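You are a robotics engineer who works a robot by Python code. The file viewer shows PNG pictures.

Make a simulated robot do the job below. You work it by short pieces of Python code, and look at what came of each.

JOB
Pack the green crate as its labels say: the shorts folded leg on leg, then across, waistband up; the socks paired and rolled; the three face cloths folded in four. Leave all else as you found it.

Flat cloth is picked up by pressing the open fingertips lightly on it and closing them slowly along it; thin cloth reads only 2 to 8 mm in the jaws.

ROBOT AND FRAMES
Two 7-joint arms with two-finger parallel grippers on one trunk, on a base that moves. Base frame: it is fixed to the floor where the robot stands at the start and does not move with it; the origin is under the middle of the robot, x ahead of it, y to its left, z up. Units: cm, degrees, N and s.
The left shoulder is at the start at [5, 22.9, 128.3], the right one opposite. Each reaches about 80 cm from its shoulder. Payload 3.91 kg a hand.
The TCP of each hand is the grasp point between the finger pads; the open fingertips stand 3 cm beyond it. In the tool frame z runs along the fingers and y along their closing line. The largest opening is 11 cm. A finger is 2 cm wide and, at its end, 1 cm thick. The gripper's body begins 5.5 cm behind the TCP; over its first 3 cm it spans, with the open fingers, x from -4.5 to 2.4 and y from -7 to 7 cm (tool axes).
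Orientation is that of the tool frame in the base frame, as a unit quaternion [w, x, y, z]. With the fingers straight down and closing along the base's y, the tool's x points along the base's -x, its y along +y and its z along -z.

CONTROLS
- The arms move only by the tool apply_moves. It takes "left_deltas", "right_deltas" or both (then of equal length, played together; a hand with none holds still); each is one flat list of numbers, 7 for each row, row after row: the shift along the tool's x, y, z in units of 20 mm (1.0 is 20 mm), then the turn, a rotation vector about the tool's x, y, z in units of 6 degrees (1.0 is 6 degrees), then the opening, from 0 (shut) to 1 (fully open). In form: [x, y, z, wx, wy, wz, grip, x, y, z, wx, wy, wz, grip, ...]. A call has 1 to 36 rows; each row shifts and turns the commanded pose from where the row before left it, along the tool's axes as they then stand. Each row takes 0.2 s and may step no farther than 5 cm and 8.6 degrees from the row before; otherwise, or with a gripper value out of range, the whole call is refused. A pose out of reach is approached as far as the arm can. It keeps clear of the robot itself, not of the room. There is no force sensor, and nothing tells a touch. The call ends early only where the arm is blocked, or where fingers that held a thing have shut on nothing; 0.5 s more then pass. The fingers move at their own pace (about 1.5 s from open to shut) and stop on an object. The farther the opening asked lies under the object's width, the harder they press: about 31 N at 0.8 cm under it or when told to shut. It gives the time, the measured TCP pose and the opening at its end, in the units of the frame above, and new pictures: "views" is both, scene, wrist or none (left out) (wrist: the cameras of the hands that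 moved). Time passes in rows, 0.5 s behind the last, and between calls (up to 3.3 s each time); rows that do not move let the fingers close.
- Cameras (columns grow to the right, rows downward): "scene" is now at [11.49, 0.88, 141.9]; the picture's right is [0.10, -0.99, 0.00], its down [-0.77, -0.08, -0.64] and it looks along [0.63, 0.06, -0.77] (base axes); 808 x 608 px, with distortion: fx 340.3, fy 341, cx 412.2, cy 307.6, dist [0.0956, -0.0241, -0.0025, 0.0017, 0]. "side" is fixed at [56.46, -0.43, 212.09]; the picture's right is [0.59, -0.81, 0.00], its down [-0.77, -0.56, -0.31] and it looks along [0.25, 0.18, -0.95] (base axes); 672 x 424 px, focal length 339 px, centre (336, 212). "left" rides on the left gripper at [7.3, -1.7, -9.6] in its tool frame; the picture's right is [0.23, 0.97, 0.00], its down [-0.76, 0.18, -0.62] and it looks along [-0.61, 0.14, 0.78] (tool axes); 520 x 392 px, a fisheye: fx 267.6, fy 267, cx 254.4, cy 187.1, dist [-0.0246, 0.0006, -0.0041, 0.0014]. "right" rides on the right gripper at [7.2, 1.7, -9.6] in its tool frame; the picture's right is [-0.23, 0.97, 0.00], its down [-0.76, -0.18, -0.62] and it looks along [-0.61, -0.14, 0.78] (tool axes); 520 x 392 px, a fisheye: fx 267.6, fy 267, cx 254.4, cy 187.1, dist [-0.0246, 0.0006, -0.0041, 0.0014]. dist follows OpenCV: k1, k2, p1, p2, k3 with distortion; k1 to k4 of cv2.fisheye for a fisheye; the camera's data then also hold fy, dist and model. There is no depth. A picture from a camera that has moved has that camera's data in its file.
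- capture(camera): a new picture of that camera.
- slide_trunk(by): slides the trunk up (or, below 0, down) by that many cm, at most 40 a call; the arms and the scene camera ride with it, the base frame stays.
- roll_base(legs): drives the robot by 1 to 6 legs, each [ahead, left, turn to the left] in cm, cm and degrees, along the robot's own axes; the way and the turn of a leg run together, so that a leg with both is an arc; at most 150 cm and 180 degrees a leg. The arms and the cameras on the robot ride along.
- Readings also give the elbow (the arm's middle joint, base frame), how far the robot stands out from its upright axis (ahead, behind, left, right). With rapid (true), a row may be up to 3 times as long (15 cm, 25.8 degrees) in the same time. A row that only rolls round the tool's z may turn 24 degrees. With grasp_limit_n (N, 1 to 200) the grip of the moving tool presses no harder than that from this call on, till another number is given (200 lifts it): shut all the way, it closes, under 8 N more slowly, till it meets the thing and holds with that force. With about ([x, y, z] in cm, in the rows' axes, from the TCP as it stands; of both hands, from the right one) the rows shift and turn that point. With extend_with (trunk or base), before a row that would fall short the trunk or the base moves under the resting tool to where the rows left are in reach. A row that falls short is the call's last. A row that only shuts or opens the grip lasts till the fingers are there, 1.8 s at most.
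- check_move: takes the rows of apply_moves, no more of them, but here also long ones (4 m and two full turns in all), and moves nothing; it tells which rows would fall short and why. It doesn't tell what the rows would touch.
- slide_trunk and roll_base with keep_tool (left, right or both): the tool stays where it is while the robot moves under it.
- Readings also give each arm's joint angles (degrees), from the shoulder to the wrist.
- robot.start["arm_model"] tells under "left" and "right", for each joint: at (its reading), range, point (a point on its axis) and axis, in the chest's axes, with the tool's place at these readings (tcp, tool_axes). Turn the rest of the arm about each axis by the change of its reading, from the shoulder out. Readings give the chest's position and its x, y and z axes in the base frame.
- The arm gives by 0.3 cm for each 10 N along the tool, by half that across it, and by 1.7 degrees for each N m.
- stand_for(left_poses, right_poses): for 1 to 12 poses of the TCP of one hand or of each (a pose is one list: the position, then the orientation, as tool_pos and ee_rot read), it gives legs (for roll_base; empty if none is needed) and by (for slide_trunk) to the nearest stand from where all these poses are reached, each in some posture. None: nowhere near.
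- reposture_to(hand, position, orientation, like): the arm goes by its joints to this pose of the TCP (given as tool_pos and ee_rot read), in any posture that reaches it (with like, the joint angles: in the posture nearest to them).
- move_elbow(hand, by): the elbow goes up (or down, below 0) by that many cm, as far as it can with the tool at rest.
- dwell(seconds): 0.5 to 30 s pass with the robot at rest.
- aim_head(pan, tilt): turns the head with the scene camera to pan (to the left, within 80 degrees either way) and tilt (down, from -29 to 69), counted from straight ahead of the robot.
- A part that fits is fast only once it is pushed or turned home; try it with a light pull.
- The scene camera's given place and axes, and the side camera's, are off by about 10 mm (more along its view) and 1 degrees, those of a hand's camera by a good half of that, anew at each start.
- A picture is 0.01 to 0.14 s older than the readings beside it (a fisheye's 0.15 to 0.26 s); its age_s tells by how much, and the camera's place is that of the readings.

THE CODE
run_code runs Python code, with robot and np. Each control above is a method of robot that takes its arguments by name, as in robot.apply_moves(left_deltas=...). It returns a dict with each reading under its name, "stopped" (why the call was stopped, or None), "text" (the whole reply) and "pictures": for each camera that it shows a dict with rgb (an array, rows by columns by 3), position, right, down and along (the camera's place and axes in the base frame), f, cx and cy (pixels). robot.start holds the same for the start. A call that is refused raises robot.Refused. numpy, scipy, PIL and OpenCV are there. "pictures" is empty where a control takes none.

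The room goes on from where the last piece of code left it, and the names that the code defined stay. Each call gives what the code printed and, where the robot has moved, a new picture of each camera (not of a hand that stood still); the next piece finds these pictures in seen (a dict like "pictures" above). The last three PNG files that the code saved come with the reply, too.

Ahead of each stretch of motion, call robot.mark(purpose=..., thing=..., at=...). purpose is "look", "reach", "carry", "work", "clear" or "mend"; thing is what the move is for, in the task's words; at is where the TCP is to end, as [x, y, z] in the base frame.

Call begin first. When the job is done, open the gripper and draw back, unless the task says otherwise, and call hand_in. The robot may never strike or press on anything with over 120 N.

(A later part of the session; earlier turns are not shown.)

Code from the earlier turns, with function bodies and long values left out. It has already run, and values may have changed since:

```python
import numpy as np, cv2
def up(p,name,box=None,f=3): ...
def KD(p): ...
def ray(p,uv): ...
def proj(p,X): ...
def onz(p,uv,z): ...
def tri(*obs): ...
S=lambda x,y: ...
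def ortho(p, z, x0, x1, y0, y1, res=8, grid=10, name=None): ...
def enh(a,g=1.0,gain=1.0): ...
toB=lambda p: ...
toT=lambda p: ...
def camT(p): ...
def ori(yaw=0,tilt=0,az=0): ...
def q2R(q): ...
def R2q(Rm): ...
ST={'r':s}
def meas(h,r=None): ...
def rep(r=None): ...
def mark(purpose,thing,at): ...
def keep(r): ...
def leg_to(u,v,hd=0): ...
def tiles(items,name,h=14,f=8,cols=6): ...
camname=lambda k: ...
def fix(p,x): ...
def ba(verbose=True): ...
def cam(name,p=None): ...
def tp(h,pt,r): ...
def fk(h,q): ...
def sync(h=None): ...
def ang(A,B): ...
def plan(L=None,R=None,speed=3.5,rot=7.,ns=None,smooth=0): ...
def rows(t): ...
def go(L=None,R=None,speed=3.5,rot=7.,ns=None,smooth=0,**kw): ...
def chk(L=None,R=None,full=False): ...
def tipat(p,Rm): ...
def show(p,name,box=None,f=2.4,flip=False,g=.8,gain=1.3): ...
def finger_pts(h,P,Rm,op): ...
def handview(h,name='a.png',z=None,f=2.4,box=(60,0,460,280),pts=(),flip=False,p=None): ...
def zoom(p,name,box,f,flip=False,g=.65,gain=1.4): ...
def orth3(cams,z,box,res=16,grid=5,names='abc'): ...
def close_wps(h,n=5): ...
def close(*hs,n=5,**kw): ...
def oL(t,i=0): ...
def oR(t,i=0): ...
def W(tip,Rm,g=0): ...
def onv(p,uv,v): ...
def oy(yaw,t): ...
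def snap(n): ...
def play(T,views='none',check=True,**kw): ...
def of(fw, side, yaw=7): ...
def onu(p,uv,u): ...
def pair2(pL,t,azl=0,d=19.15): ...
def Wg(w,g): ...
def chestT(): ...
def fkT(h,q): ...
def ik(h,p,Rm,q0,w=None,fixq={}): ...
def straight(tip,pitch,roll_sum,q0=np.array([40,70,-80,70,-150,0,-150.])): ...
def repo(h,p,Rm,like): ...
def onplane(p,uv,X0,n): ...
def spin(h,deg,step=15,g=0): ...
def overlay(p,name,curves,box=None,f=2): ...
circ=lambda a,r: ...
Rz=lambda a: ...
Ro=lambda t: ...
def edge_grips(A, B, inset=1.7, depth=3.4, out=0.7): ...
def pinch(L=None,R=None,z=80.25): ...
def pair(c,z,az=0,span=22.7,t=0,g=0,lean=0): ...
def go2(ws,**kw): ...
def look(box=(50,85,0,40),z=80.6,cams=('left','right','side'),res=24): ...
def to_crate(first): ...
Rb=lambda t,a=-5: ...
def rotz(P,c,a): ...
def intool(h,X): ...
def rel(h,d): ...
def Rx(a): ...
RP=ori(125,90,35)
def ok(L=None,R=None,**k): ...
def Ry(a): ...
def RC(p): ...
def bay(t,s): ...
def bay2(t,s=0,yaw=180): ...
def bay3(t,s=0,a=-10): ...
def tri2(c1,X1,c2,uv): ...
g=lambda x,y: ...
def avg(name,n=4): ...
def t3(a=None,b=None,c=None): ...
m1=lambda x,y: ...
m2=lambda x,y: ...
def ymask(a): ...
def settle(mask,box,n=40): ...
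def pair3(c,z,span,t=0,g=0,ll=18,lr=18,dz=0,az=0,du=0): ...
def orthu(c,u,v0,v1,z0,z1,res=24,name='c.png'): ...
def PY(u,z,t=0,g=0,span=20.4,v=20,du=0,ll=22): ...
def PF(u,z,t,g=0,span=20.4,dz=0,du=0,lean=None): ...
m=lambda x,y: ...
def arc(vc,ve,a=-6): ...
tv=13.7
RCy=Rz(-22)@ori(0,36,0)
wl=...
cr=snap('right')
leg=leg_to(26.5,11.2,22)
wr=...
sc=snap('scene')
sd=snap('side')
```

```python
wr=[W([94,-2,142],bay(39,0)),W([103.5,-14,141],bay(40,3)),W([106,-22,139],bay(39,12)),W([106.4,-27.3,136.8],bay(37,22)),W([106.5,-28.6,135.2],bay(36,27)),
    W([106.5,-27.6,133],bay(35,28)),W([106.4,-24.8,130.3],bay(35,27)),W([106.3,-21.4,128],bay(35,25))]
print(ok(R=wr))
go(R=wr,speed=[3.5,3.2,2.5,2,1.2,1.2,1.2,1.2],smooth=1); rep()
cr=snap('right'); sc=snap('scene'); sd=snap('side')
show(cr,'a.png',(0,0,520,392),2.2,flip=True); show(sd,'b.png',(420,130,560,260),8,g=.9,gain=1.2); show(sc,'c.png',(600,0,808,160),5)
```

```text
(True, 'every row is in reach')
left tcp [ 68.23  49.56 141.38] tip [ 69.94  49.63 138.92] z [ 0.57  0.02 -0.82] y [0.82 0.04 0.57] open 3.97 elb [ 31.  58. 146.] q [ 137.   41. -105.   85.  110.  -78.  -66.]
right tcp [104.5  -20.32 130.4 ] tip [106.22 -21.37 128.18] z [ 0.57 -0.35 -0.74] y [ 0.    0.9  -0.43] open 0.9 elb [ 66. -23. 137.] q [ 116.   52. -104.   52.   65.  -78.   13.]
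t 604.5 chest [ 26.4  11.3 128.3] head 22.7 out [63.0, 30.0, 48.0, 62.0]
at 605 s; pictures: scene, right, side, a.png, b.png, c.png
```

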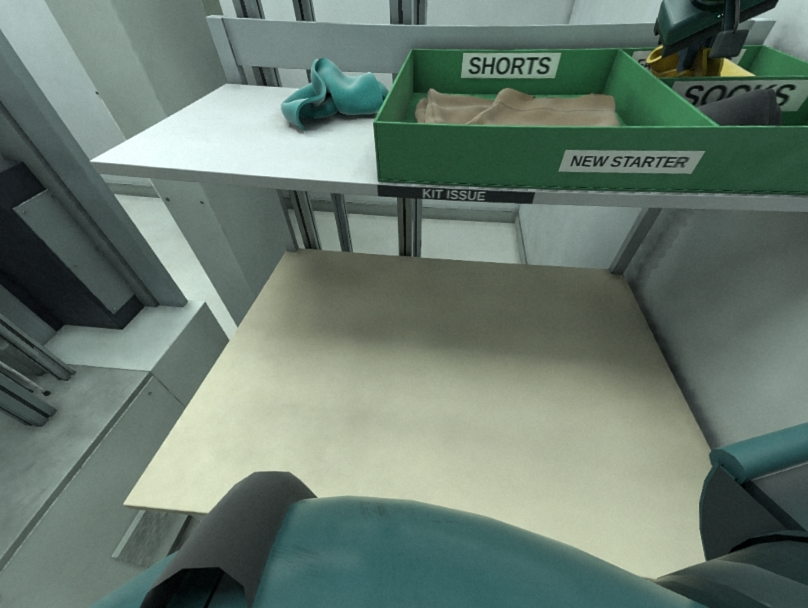

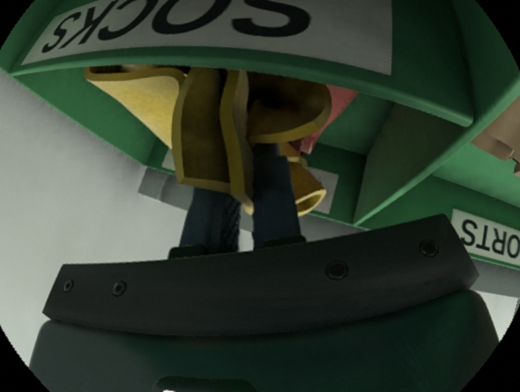

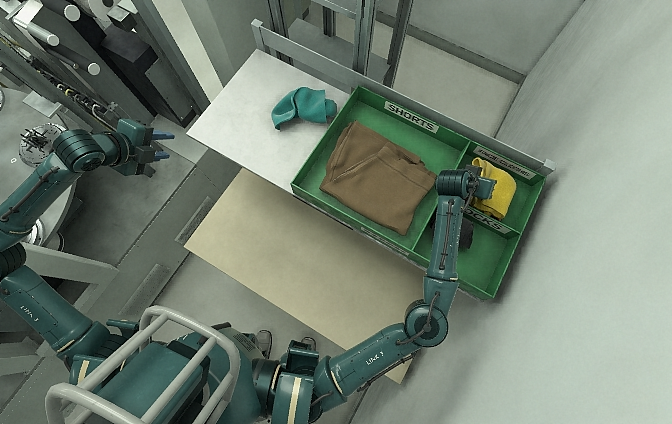

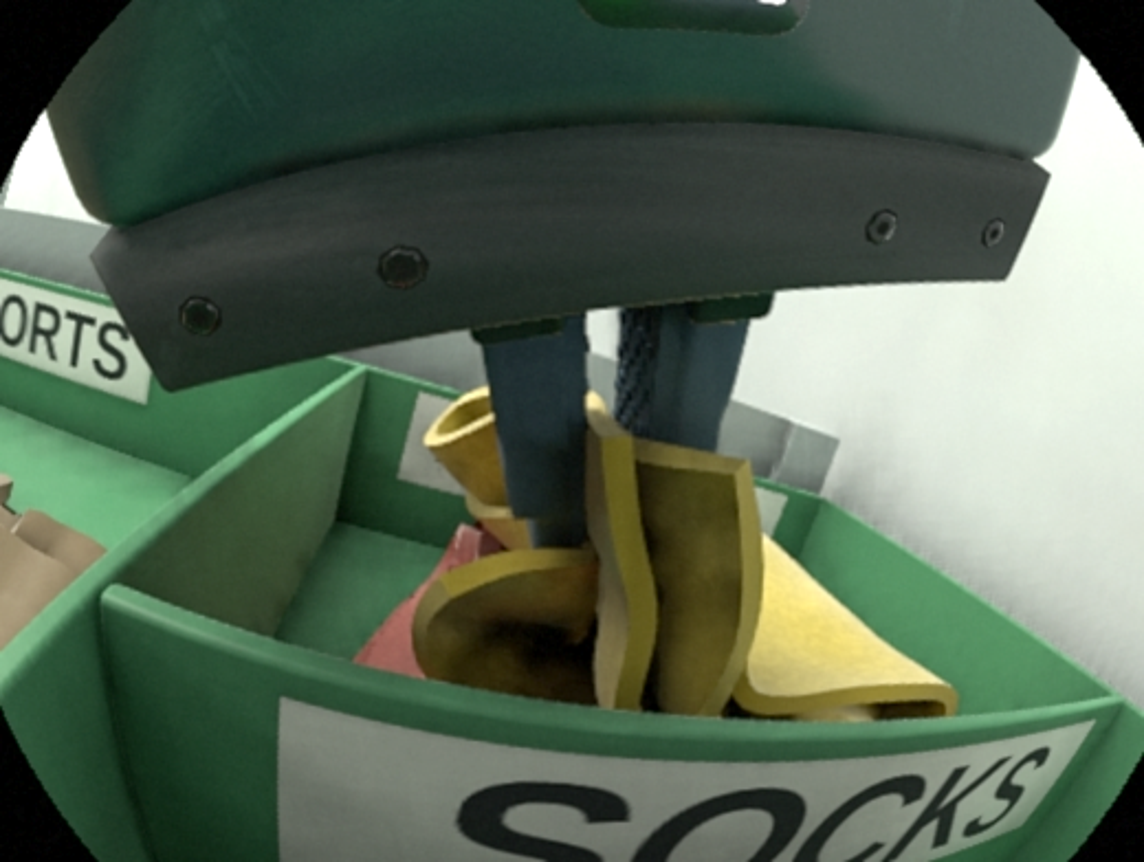

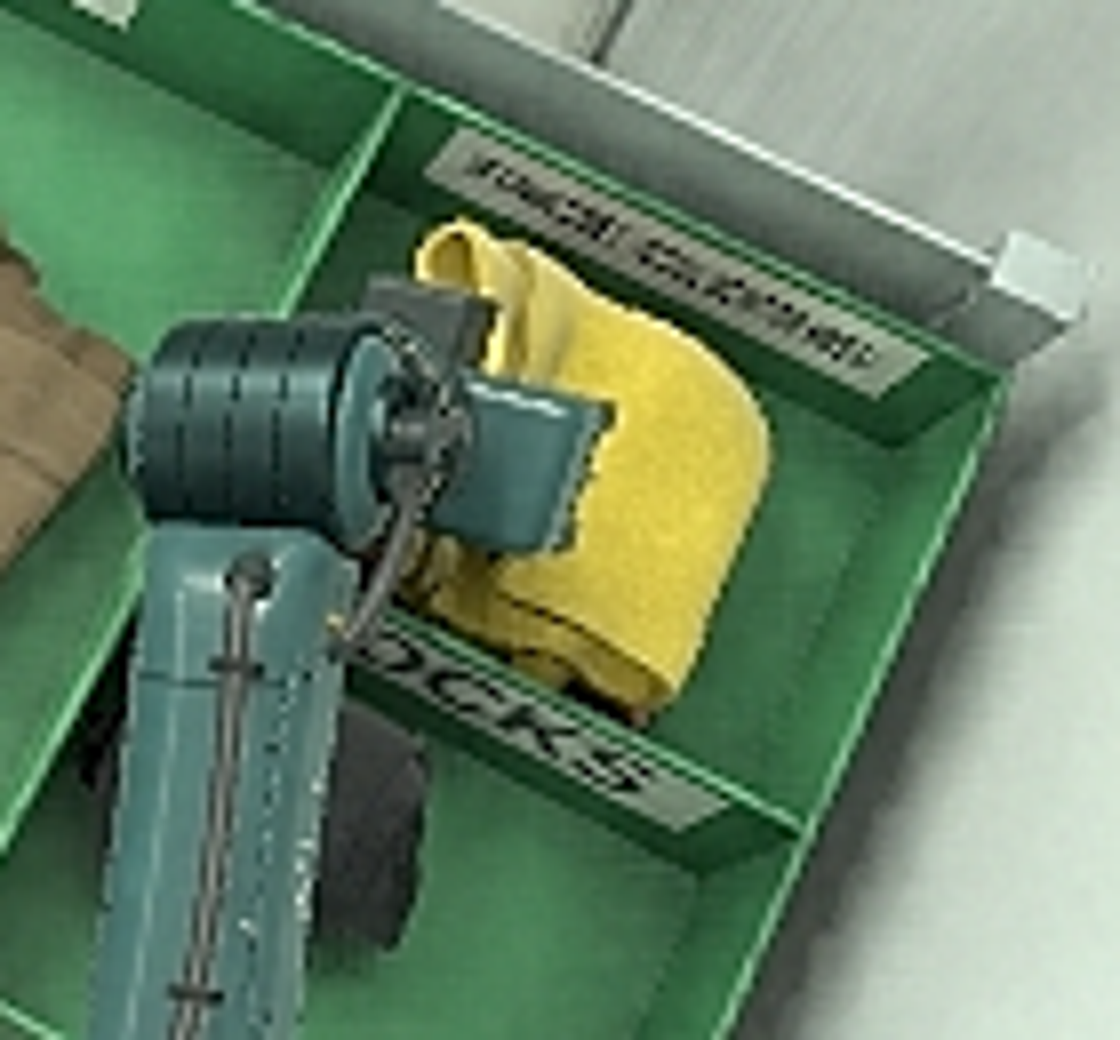

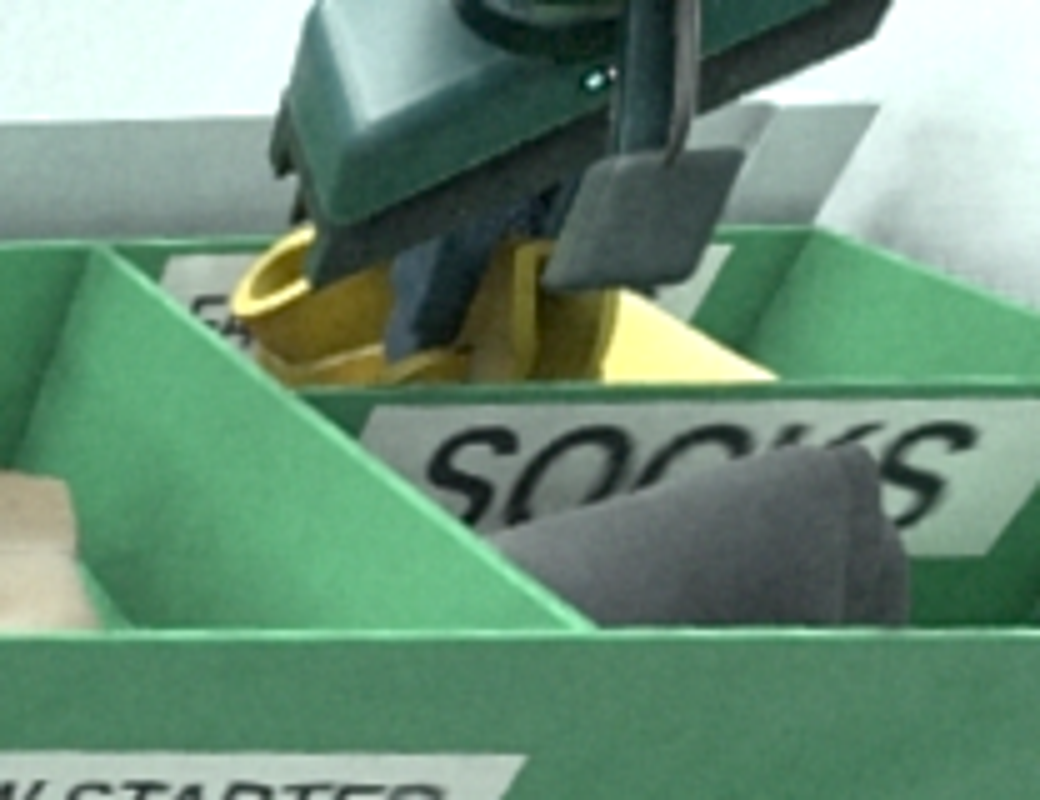

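```python
mf=lambda x,y:((1144-x)/2.2-.5,(862-y)/2.2-.5)
for n,px in (('c1',(588,560)),('p',(520,560)),('p',(450,580)),('belly',(418,630)),('low',(435,675)),('c2',(620,440)),('c3',(745,462)),('ply4 bend',(745,695)),('upper tube',(955,700)),('red',(360,660))):
    print(n,[onu(cr,mf(*px),u).round(1) for u in (100.5,101.5,102.5)])
orth3([sd],126.5,(92,122,-40,-8),res=30,names='c')
show(cr,'a.png',(60,30,380,230),3.6,flip=True,g=.65,gain=1.5)
```

```text
c1 [array([100.5, -19.5, 129.9]), array([101.5, -19.8, 129.4]), array([102.5, -20.2, 129. ])]
p [array([100.5, -18.7, 129.7]), array([101.5, -18.9, 129.2]), array([102.5, -19.1, 128.8])]
p [array([100.5, -17.8, 129.2]), array([101.5, -17.9, 128.6]), array([102.5, -18. , 128.1])]
belly [array([100.5, -17.6, 128.3]), array([101.5, -17.6, 127.7]), array([102.5, -17.7, 127. ])]
low [array([100.5, -18. , 127.6]), array([101.5, -18.1, 126.8]), array([102.5, -18.2, 126.1])]
c2 [array([100.5, -19.4, 131.5]), array([101.5, -19.7, 131.3]), array([102.5, -20. , 131.1])]
c3 [array([100.5, -21.2, 131.7]), array([101.5, -21.7, 131.5]), array([102.5, -22.3, 131.4])]
ply4 bend [array([100.5, -22.9, 128. ]), array([101.5, -23.7, 127.3]), array([102.5, -24.5, 126.6])]
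upper tube [array([100.5, -28.9, 127.9]), array([101.5, -30.7, 127.2]), array([102.5, -32.4, 126.5])]
red [array([100.5, -16.9, 127.6]), array([101.5, -16.8, 126.8]), array([102.5, -16.8, 126.1])]
at 605 s; pictures: c.png, a.png
```

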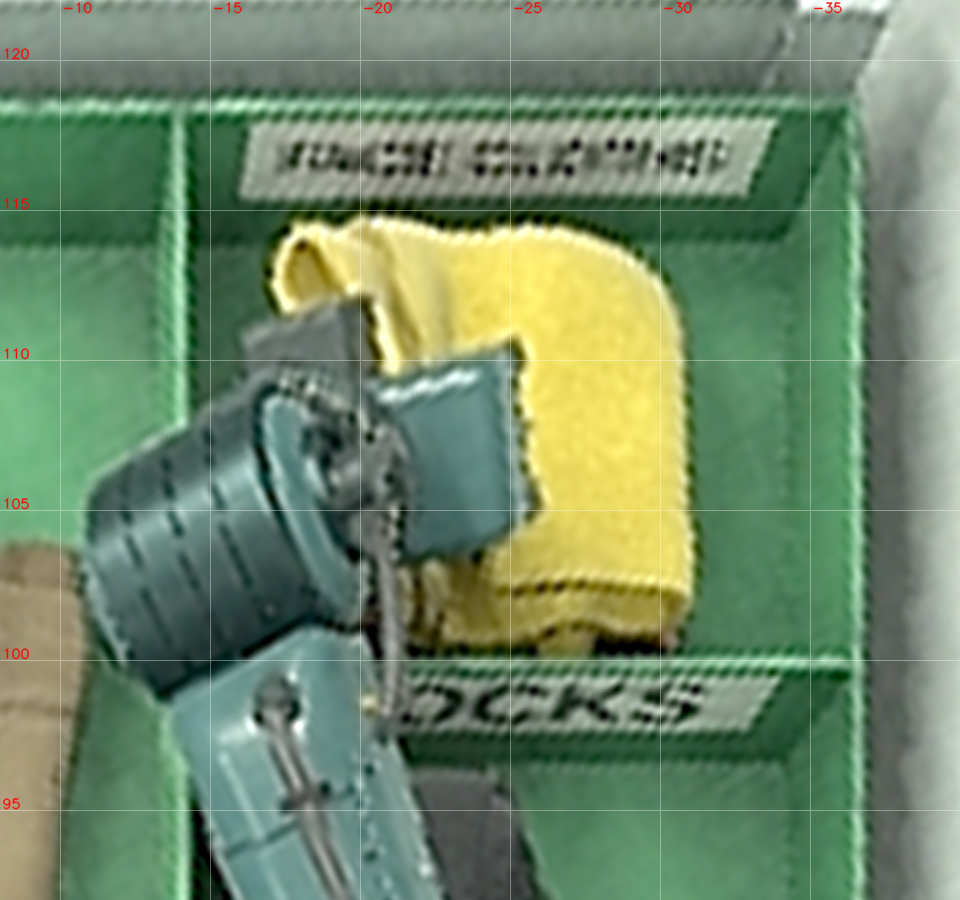

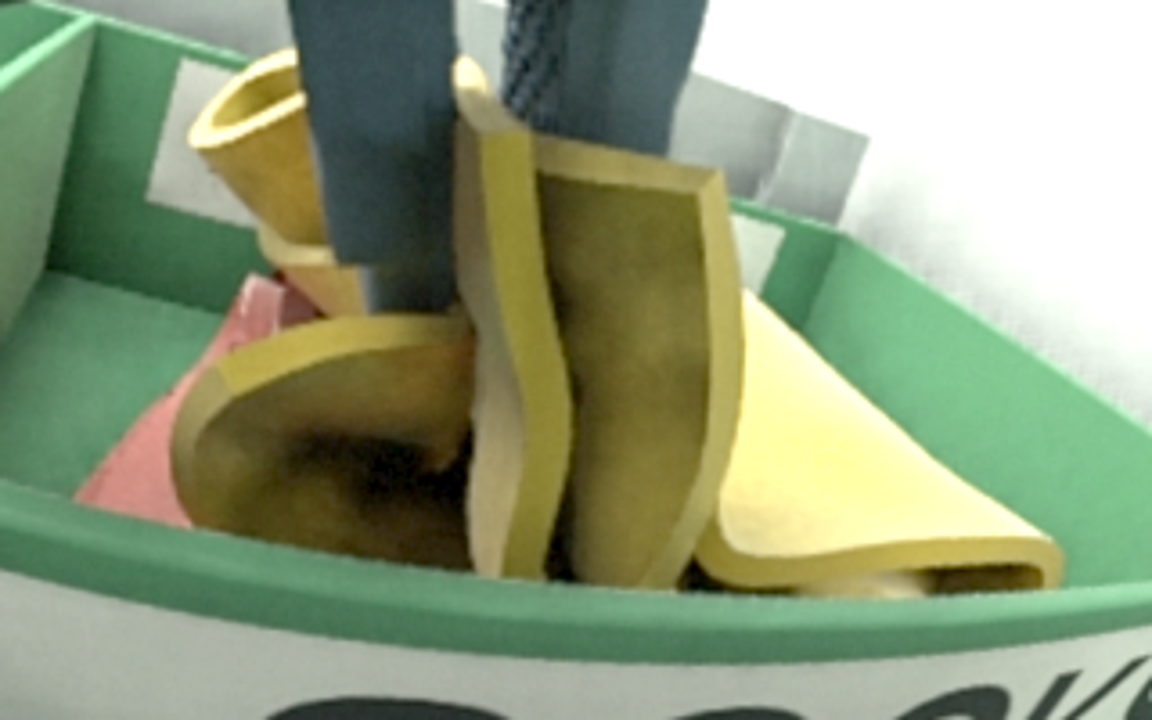

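```python
RB=Rz(-8)@bay(35,26)
w1=[W([106.4,-20.1,128.1],RB,0)]
w2=[W([106.4,-19.6,128.2],RB,.28),W([106,-17.2,129.8],RB,.33),W([104,-14.5,133.5],Rz(-5)@bay(36,18),.35),W([96,-10,138.5],bay(38,8),.35),W([88,-6,140.5],bay(40,0),.35)]
print(ok(R=w1+w2))
go(R=w1,speed=.6)
mark('clear','folded yellow face cloth',w2[-1][0])
go(R=w2,speed=[1,1.4,2,3.2,3.5],ns=[3]); rep()
cr=snap('right'); sc=snap('scene'); sd=avg('side',3)
show(cr,'a.png',(20,20,320,220),3.6,flip=True); show(sd,'b.png',(430,130,560,260),8,g=1,gain=1.15)
c_=dict(sd); c_['rgb']=enh(sd['rgb'],1.1,1.1); ortho(c_,126.5,92,122,-40,-8,30,5,name='c.png')
```

```text
(True, 'every row is in reach')
left tcp [ 68.22  49.56 141.39] tip [ 69.93  49.63 138.93] z [ 0.57  0.02 -0.82] y [0.82 0.04 0.57] open 3.97 elb [ 31.  58. 146.] q [ 137.   41. -105.   85.  110.  -77.  -66.]
right tcp [ 85.93  -6.02 142.91] tip [ 87.88  -6.03 140.63] z [ 0.65 -0.   -0.76] y [0. 1. 0.] open 3.97 elb [ 61. -27. 140.] q [ 132.   60.  -90.   94.   80. -101.   50.]
t 609.6 chest [ 26.4  11.3 128.3] head 22.7 out [58.0, 30.0, 48.0, 55.0]
at 610 s; pictures: scene, right, side, a.png, b.png, c.png
```

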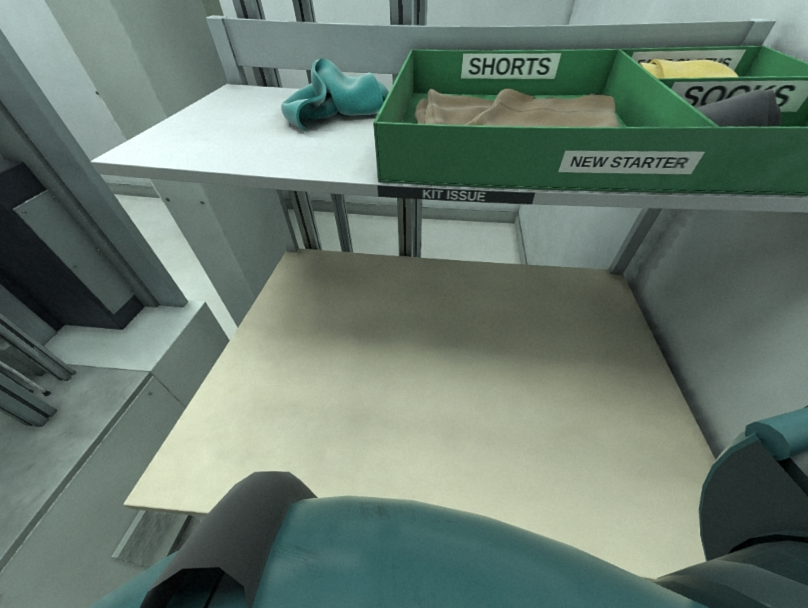

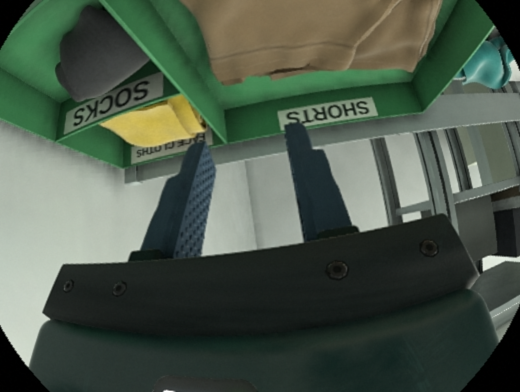

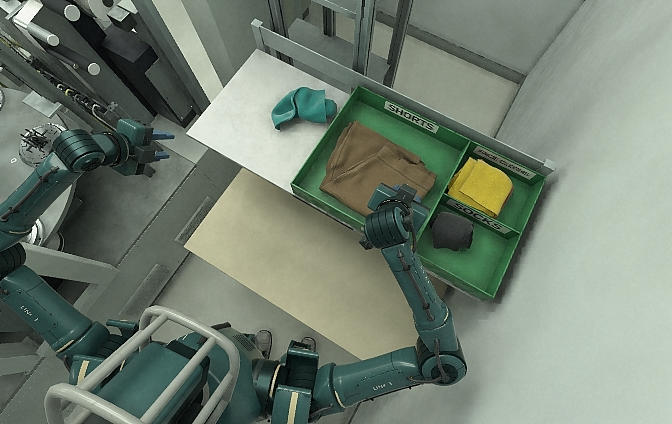

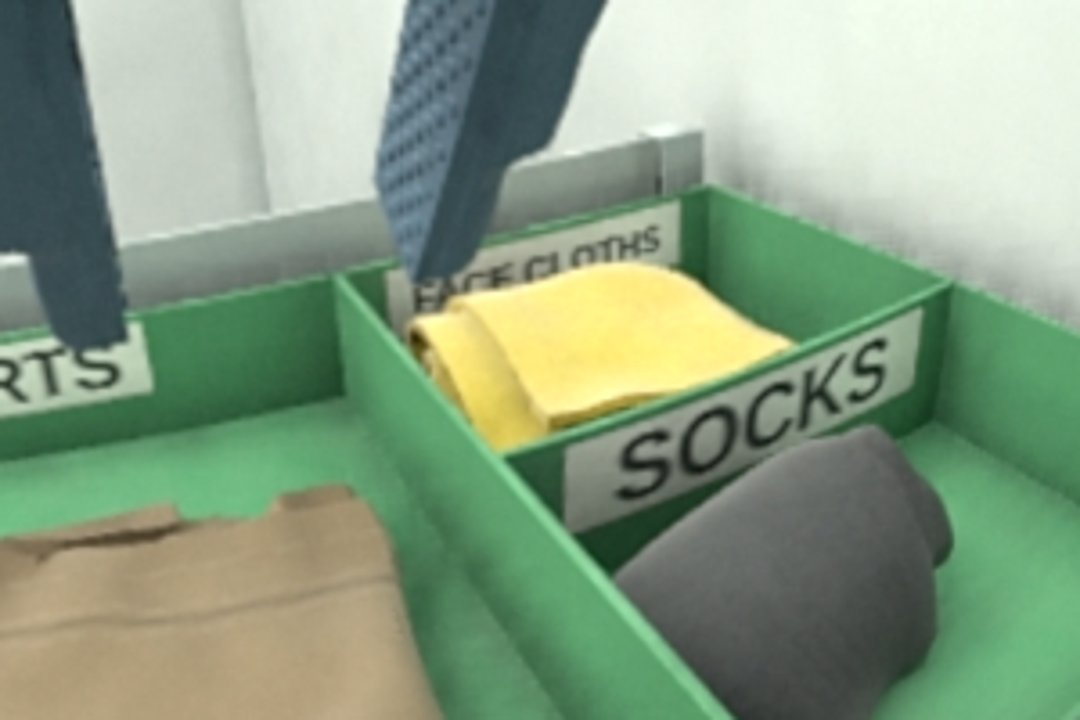

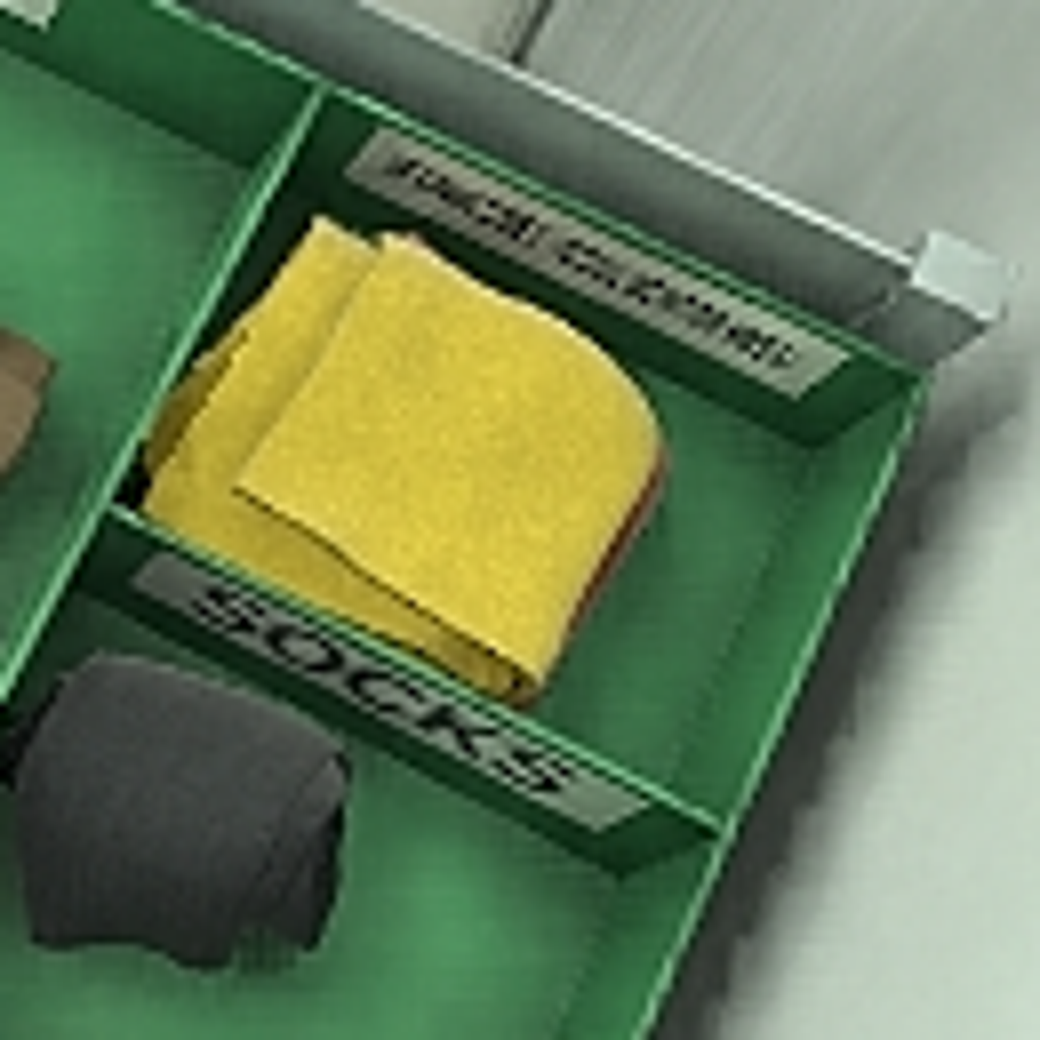

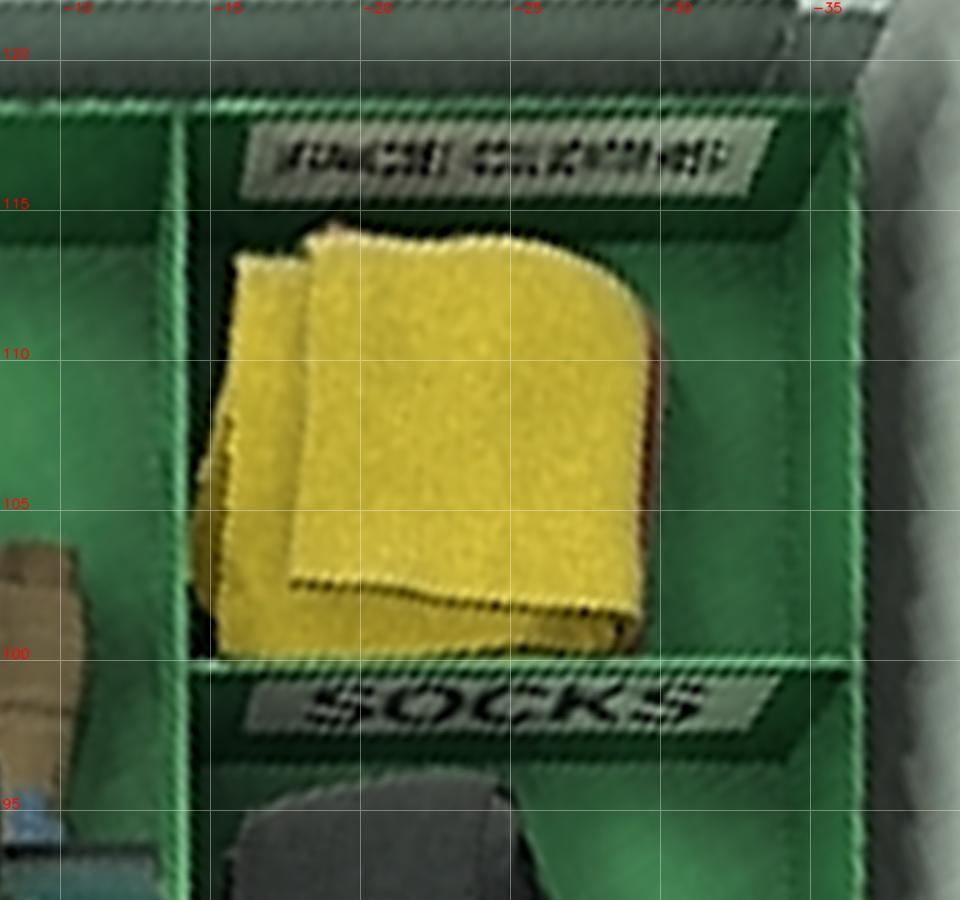

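```python
sc=avg('scene',3); cl=avg('left',3)
m_=ymask(sc['rgb'])
for x in (660,680,700,720):
    ys=np.nonzero(m_[40:80,x])[0]; print(x,onu(sc,(x,ys.min()+40-.5),112.5).round(1))
print('rim',onu(sc,(690,46.5),116.9).round(1))
mq=lambda x,y:(20+(1080-x)/3.6-.5,20+(720-y)/3.6-.5)
print('c4',tri((cr,mq(548,420)),(sd,(430+236/8-.5,130+489/8-.5))))
print('tube near',tri((cr,mq(795,345)),(sd,(430+540/8-.5,130+685/8-.5))))
ms=zoom(sc,'a.png',(270,45,400,140),9,g=.8,gain=1.3); md=zoom(sd,'b.png',(262,78,346,138),13,g=.9,gain=1.25); ml=zoom(cl,'c.png',(280,110,380,210),10,g=.8,gain=1.2)
```

```text
660 [112.5 -19.5 127.6]
Traceback (most recent call last):
  File "code216", line 4, in <module>
    ys=np.nonzero(m_[40:80,x])[0]; print(x,onu(sc,(x,ys.min()+40-.5),112.5).round(1))
                                                     ~~~~~~^^
ValueError: zero-size array to reduction operation minimum which has no identity
at 610 s; pictures: none, as the robot has not moved
```

```python
a_=sc['rgb'].astype(float); m_=(a_[...,0]>1.25*a_[...,2])&(a_[...,0]>.95*a_[...,1])
for x in (660,680,700,720):
    ys=np.nonzero(m_[40:80,x])[0]
    if len(ys): print(x,onu(sc,(x,ys.min()+40-.5),112.5).round(1))
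print('rim',onu(sc,(690,46.5),116.9).round(1))
mq=lambda x,y:(20+(1080-x)/3.6-.5,20+(720-y)/3.6-.5)
print('c4',tri((cr,mq(548,420)),(sd,(430+236/8-.5,130+489/8-.5))))
print('tube near',tri((cr,mq(795,345)),(sd,(430+540/8-.5,130+685/8-.5))))
ms=zoom(sc,'a.png',(270,45,400,140),9,g=.8,gain=1.3); md=zoom(sd,'b.png',(262,78,346,138),13,g=.9,gain=1.25); ml=zoom(cl,'c.png',(280,110,380,210),10,g=.8,gain=1.2)
```

```text
660 [112.5 -19.2 128.3]
680 [112.5 -22.2 128.1]
700 [112.5 -25.1 128.2]
720 [112.5 -28.3 127.6]
rim [116.9 -24.8 128.9]
c4 (array([102.49, -17.74, 126.67]), [array([0.2, 0. ]), array([0.1, 0.1])])
tube near (array([101.51, -29.19, 126.6 ]), [array([-1.1, -0.3]), array([-0.1, -0.7])])
at 610 s; pictures: a.png, b.png, c.png
```

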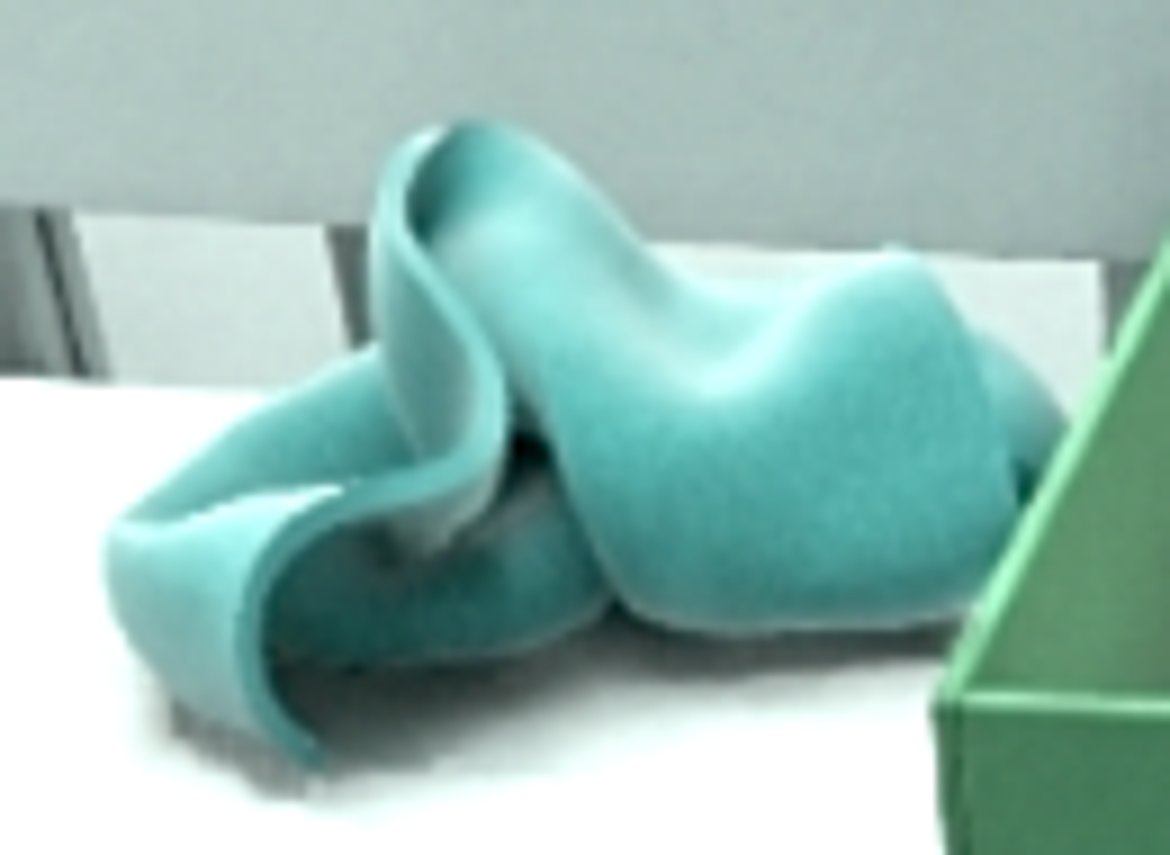

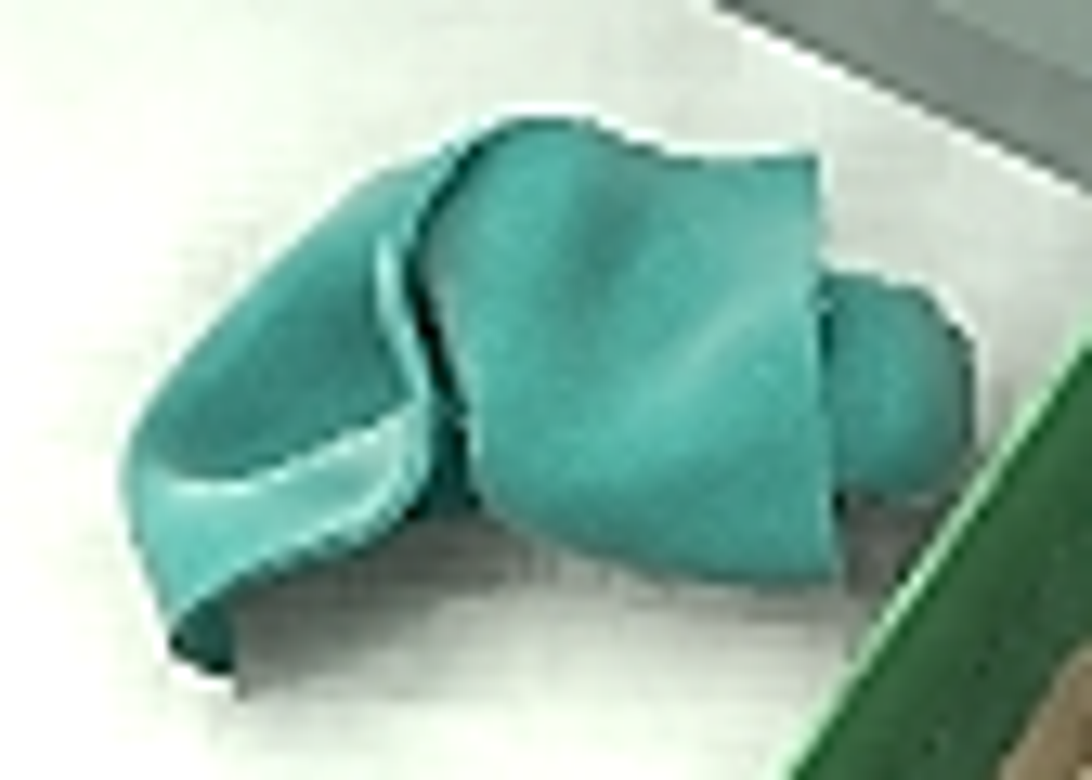

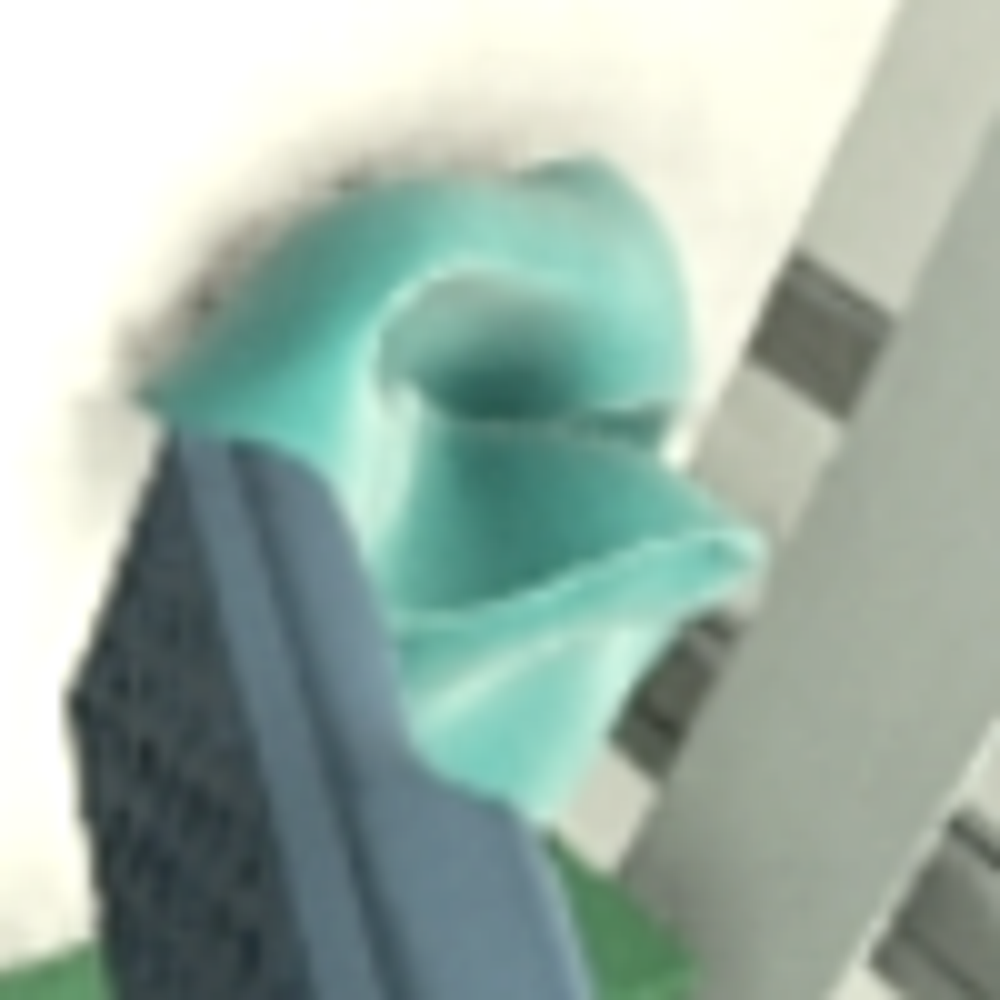

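```python
print('T1',tri((sc,ms(325,765)),(sd,md(240,695))), tri((sc,ms(325,765)),(sd,md(240,695)),(cl,ml(138,400))))
print('arc low',tri((sc,ms(262,700)),(sd,md(190,668))))
print('arc mid',tri((sc,ms(245,600)),(sd,md(175,640))))
print('arc top',tri((sc,ms(330,515)),(sd,md(245,575))))
print('arc right',tri((sc,ms(480,450)),(sd,md(415,490))))
print('left knee',tri((sc,ms(108,540)),(sd,md(128,480))))
for px in ((250,740),(190,700),(140,650)): print(onz(sc,ms(*px),122.7).round(1),onz(sc,ms(*px),123.3).round(1))
for px in ((200,340),(280,250),(340,190)): print('L',onz(cl,ml(*px),122.7).round(1))
orth3([sd],124.5,(88,116,20,48),res=34,names='a')
```

```text
T1 (array([ 94.62,  36.41, 122.43]), [array([1.2, 0.3]), array([-0.5, -0.2])]) (array([ 94.78,  36.63, 122.02]), [array([0.8, 2.7]), array([-0.6, -0.2]), array([1.5, 1.4])])
arc low (array([ 94.13,  37.16, 123.59]), [array([0.7, 0.2]), array([-0.3, -0.1])])
arc mid (array([ 93.89,  37.  , 125.2 ]), [array([0.2, 0.1]), array([-0.1, -0. ])])
arc top (array([ 95.76,  36.07, 125.99]), [array([-0.5, -0.2]), array([0.3, 0.1])])
arc right (array([ 99.59,  34.31, 125.93]), [array([1.2, 0.4]), array([-0.6, -0.3])])
left knee (array([ 96.88,  40.48, 125.  ]), [array([0.9, 0.3]), array([-0.4, -0.1])])
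[ 94.9  38.  122.7] [ 93.2  37.2 123.3]
[ 96.5  39.7 122.7] [ 94.8  38.9 123.3]
[ 98.8  41.4 122.7] [ 97.   40.6 123.3]
L [ 94.4  38.6 122.7]
L [ 95.5  40.3 122.7]
L [ 96.4  41.5 122.7]
at 610 s; pictures: a.png
```

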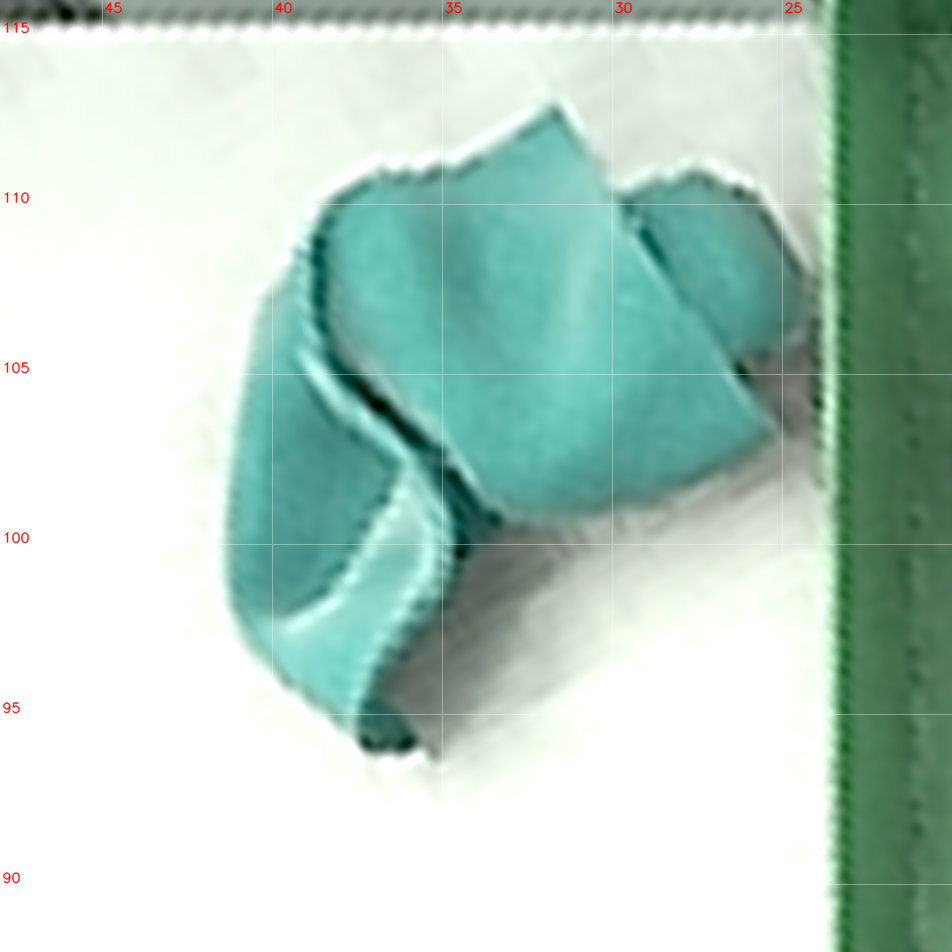

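```python
RT_=ori(42-90,57,42); zt=RT_[:,2]
tg=np.array([97.5,38.2,125.0])
wr=[W([88,18,139],ori(-25,46,20),.36),W(tg-zt*9+[0,0,2.2],RT_,.36),W(tg-zt*5.5,RT_,.36)]
q=np.array(ST['r']['right_joint angles'])
for w in wr+[W(tg,RT_)]:
    s=ik('right',w[0],w[1],q); print(s); q=s[0]
print(ok(R=wr+[W(tg,RT_,.36)]))
def bodypts(tip,Rm):
    return np.array([np.array(tip)+Rm@[x,y,z] for x in(-2.5,2.5) for y in(-7,7) for z in(-8.5,-13.5)]+[np.array(tip)+Rm@[-4.6,y,z] for y in(-2,2) for z in(-8.5,-12.5)])
for t_ in (tg,tg-zt*5.5,tg-zt*9+[0,0,2.2]):
    B=bodypts(t_,RT_); print(B[B[:,2]<130].round(1).tolist())
```

```text
(array([121.,  35., -86.,  87.,  77., -86.,  99.]), np.float64(0.0), np.float64(0.0), array([ 67., -14., 142.]))
(array([104.,  23., -82.,  76.,  65., -60., 130.]), np.float64(0.0), np.float64(0.0), array([ 70.,  -7., 135.]))
(array([100.,  20., -84.,  70.,  62., -54., 129.]), np.float64(0.0), np.float64(0.0), array([ 70.,  -5., 134.]))
(array([ 96.,  11., -84.,  54.,  64., -48., 122.]), np.float64(0.0), np.float64(0.0), array([ 70.,  -0., 132.]))
(True, 'every row is in reach')
[[91.0, 29.0, 123.8], [87.9, 26.2, 126.5], [87.7, 32.7, 123.8], [84.6, 29.9, 126.5], [94.5, 29.3, 128.0]]
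[[87.6, 25.9, 126.8], [84.5, 23.1, 129.5], [84.3, 29.7, 126.8], [81.2, 26.8, 129.5]]
[]
at 610 s; pictures: scene, side
```

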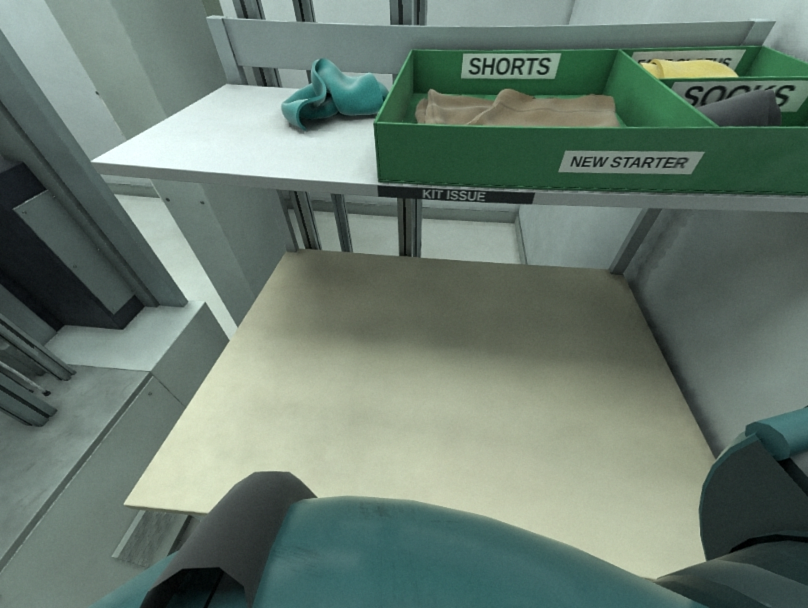

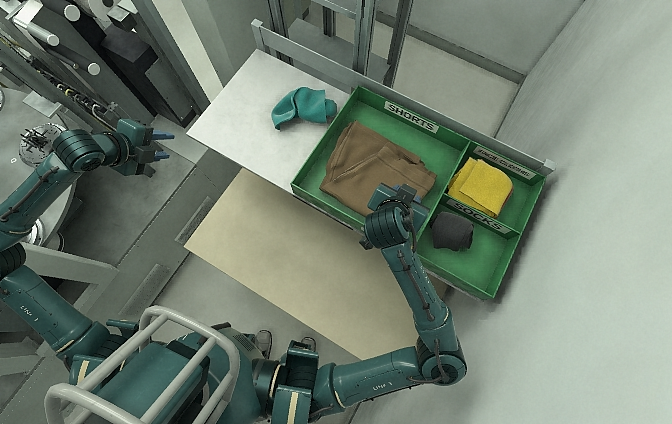

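```python
rep()
sc=avg('scene'); sd=avg('side')
show(sc,'a.png',None,1.5)
print(proj(sc,[[94,41,123],[113,41,123],[94,24,123],[113,24,123],[94.6,36.4,122.5]]))
print(proj(sd,[[94,41,123],[113,41,123],[94,24,123],[113,24,123],[94.6,36.4,122.5]]))
```

```text
left tcp [ 68.22  49.56 141.39] tip [ 69.93  49.63 138.93] z [ 0.57  0.02 -0.82] y [0.82 0.04 0.57] open 3.97 elb [ 31.  58. 146.] q [ 137.   41. -105.   85.  110.  -77.  -66.]
right tcp [ 85.93  -6.02 142.91] tip [ 87.88  -6.03 140.63] z [ 0.65 -0.   -0.76] y [0. 1. 0.] open 3.97 elb [ 61. -27. 140.] q [ 132.   60.  -90.   94.   80. -101.   50.]
t 609.6 chest [ 26.4  11.3 128.3] head 22.7 out [58.0, 30.0, 48.0, 55.0]
[[276.24 125.26]
 [313.64  89.32]
 [382.03 131.98]
 [399.92  93.59]
 [306.67 129.38]]
[[265.37 124.43]
 [299.47  79.57]
 [312.97 150.33]
 [345.68 103.09]
 [279.39 130.69]]
at 610 s; pictures: a.png
```

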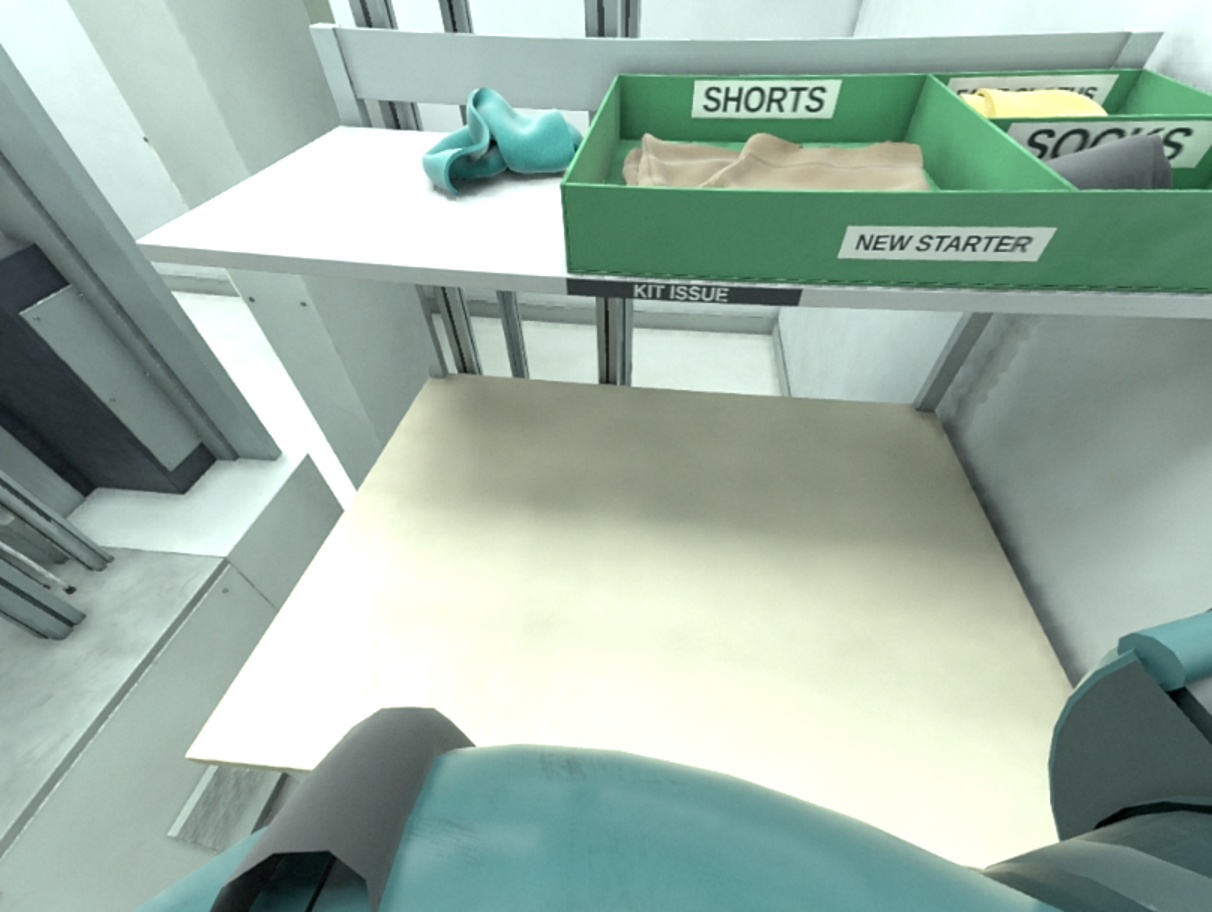

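```python
sc=avg('scene',8); sd=avg('side',8); lc=avg('left',6)
ms=zoom(sc,'a.png',(270,50,400,145),9,g=.8,gain=1.15)
md=zoom(sd,'b.png',(255,70,350,155),11,g=.8,gain=1.15)
print(proj(lc,[[94,41,123],[113,41,123],[94,24,123],[113,24,123],[94.6,36.4,122.5]]))
show(lc,'c.png',None,2)
RT_=ori(-48,57,42); print(RT_.round(2))
```

```text
[[304.15 132.32]
 [361.51 130.27]
 [273.14 207.94]
 [331.03 190.12]
 [295.41 153.54]]
[[-0.67  0.4   0.62]
 [ 0.74  0.36  0.56]
 [-0.    0.84 -0.54]]
at 610 s; pictures: a.png, b.png, c.png
```

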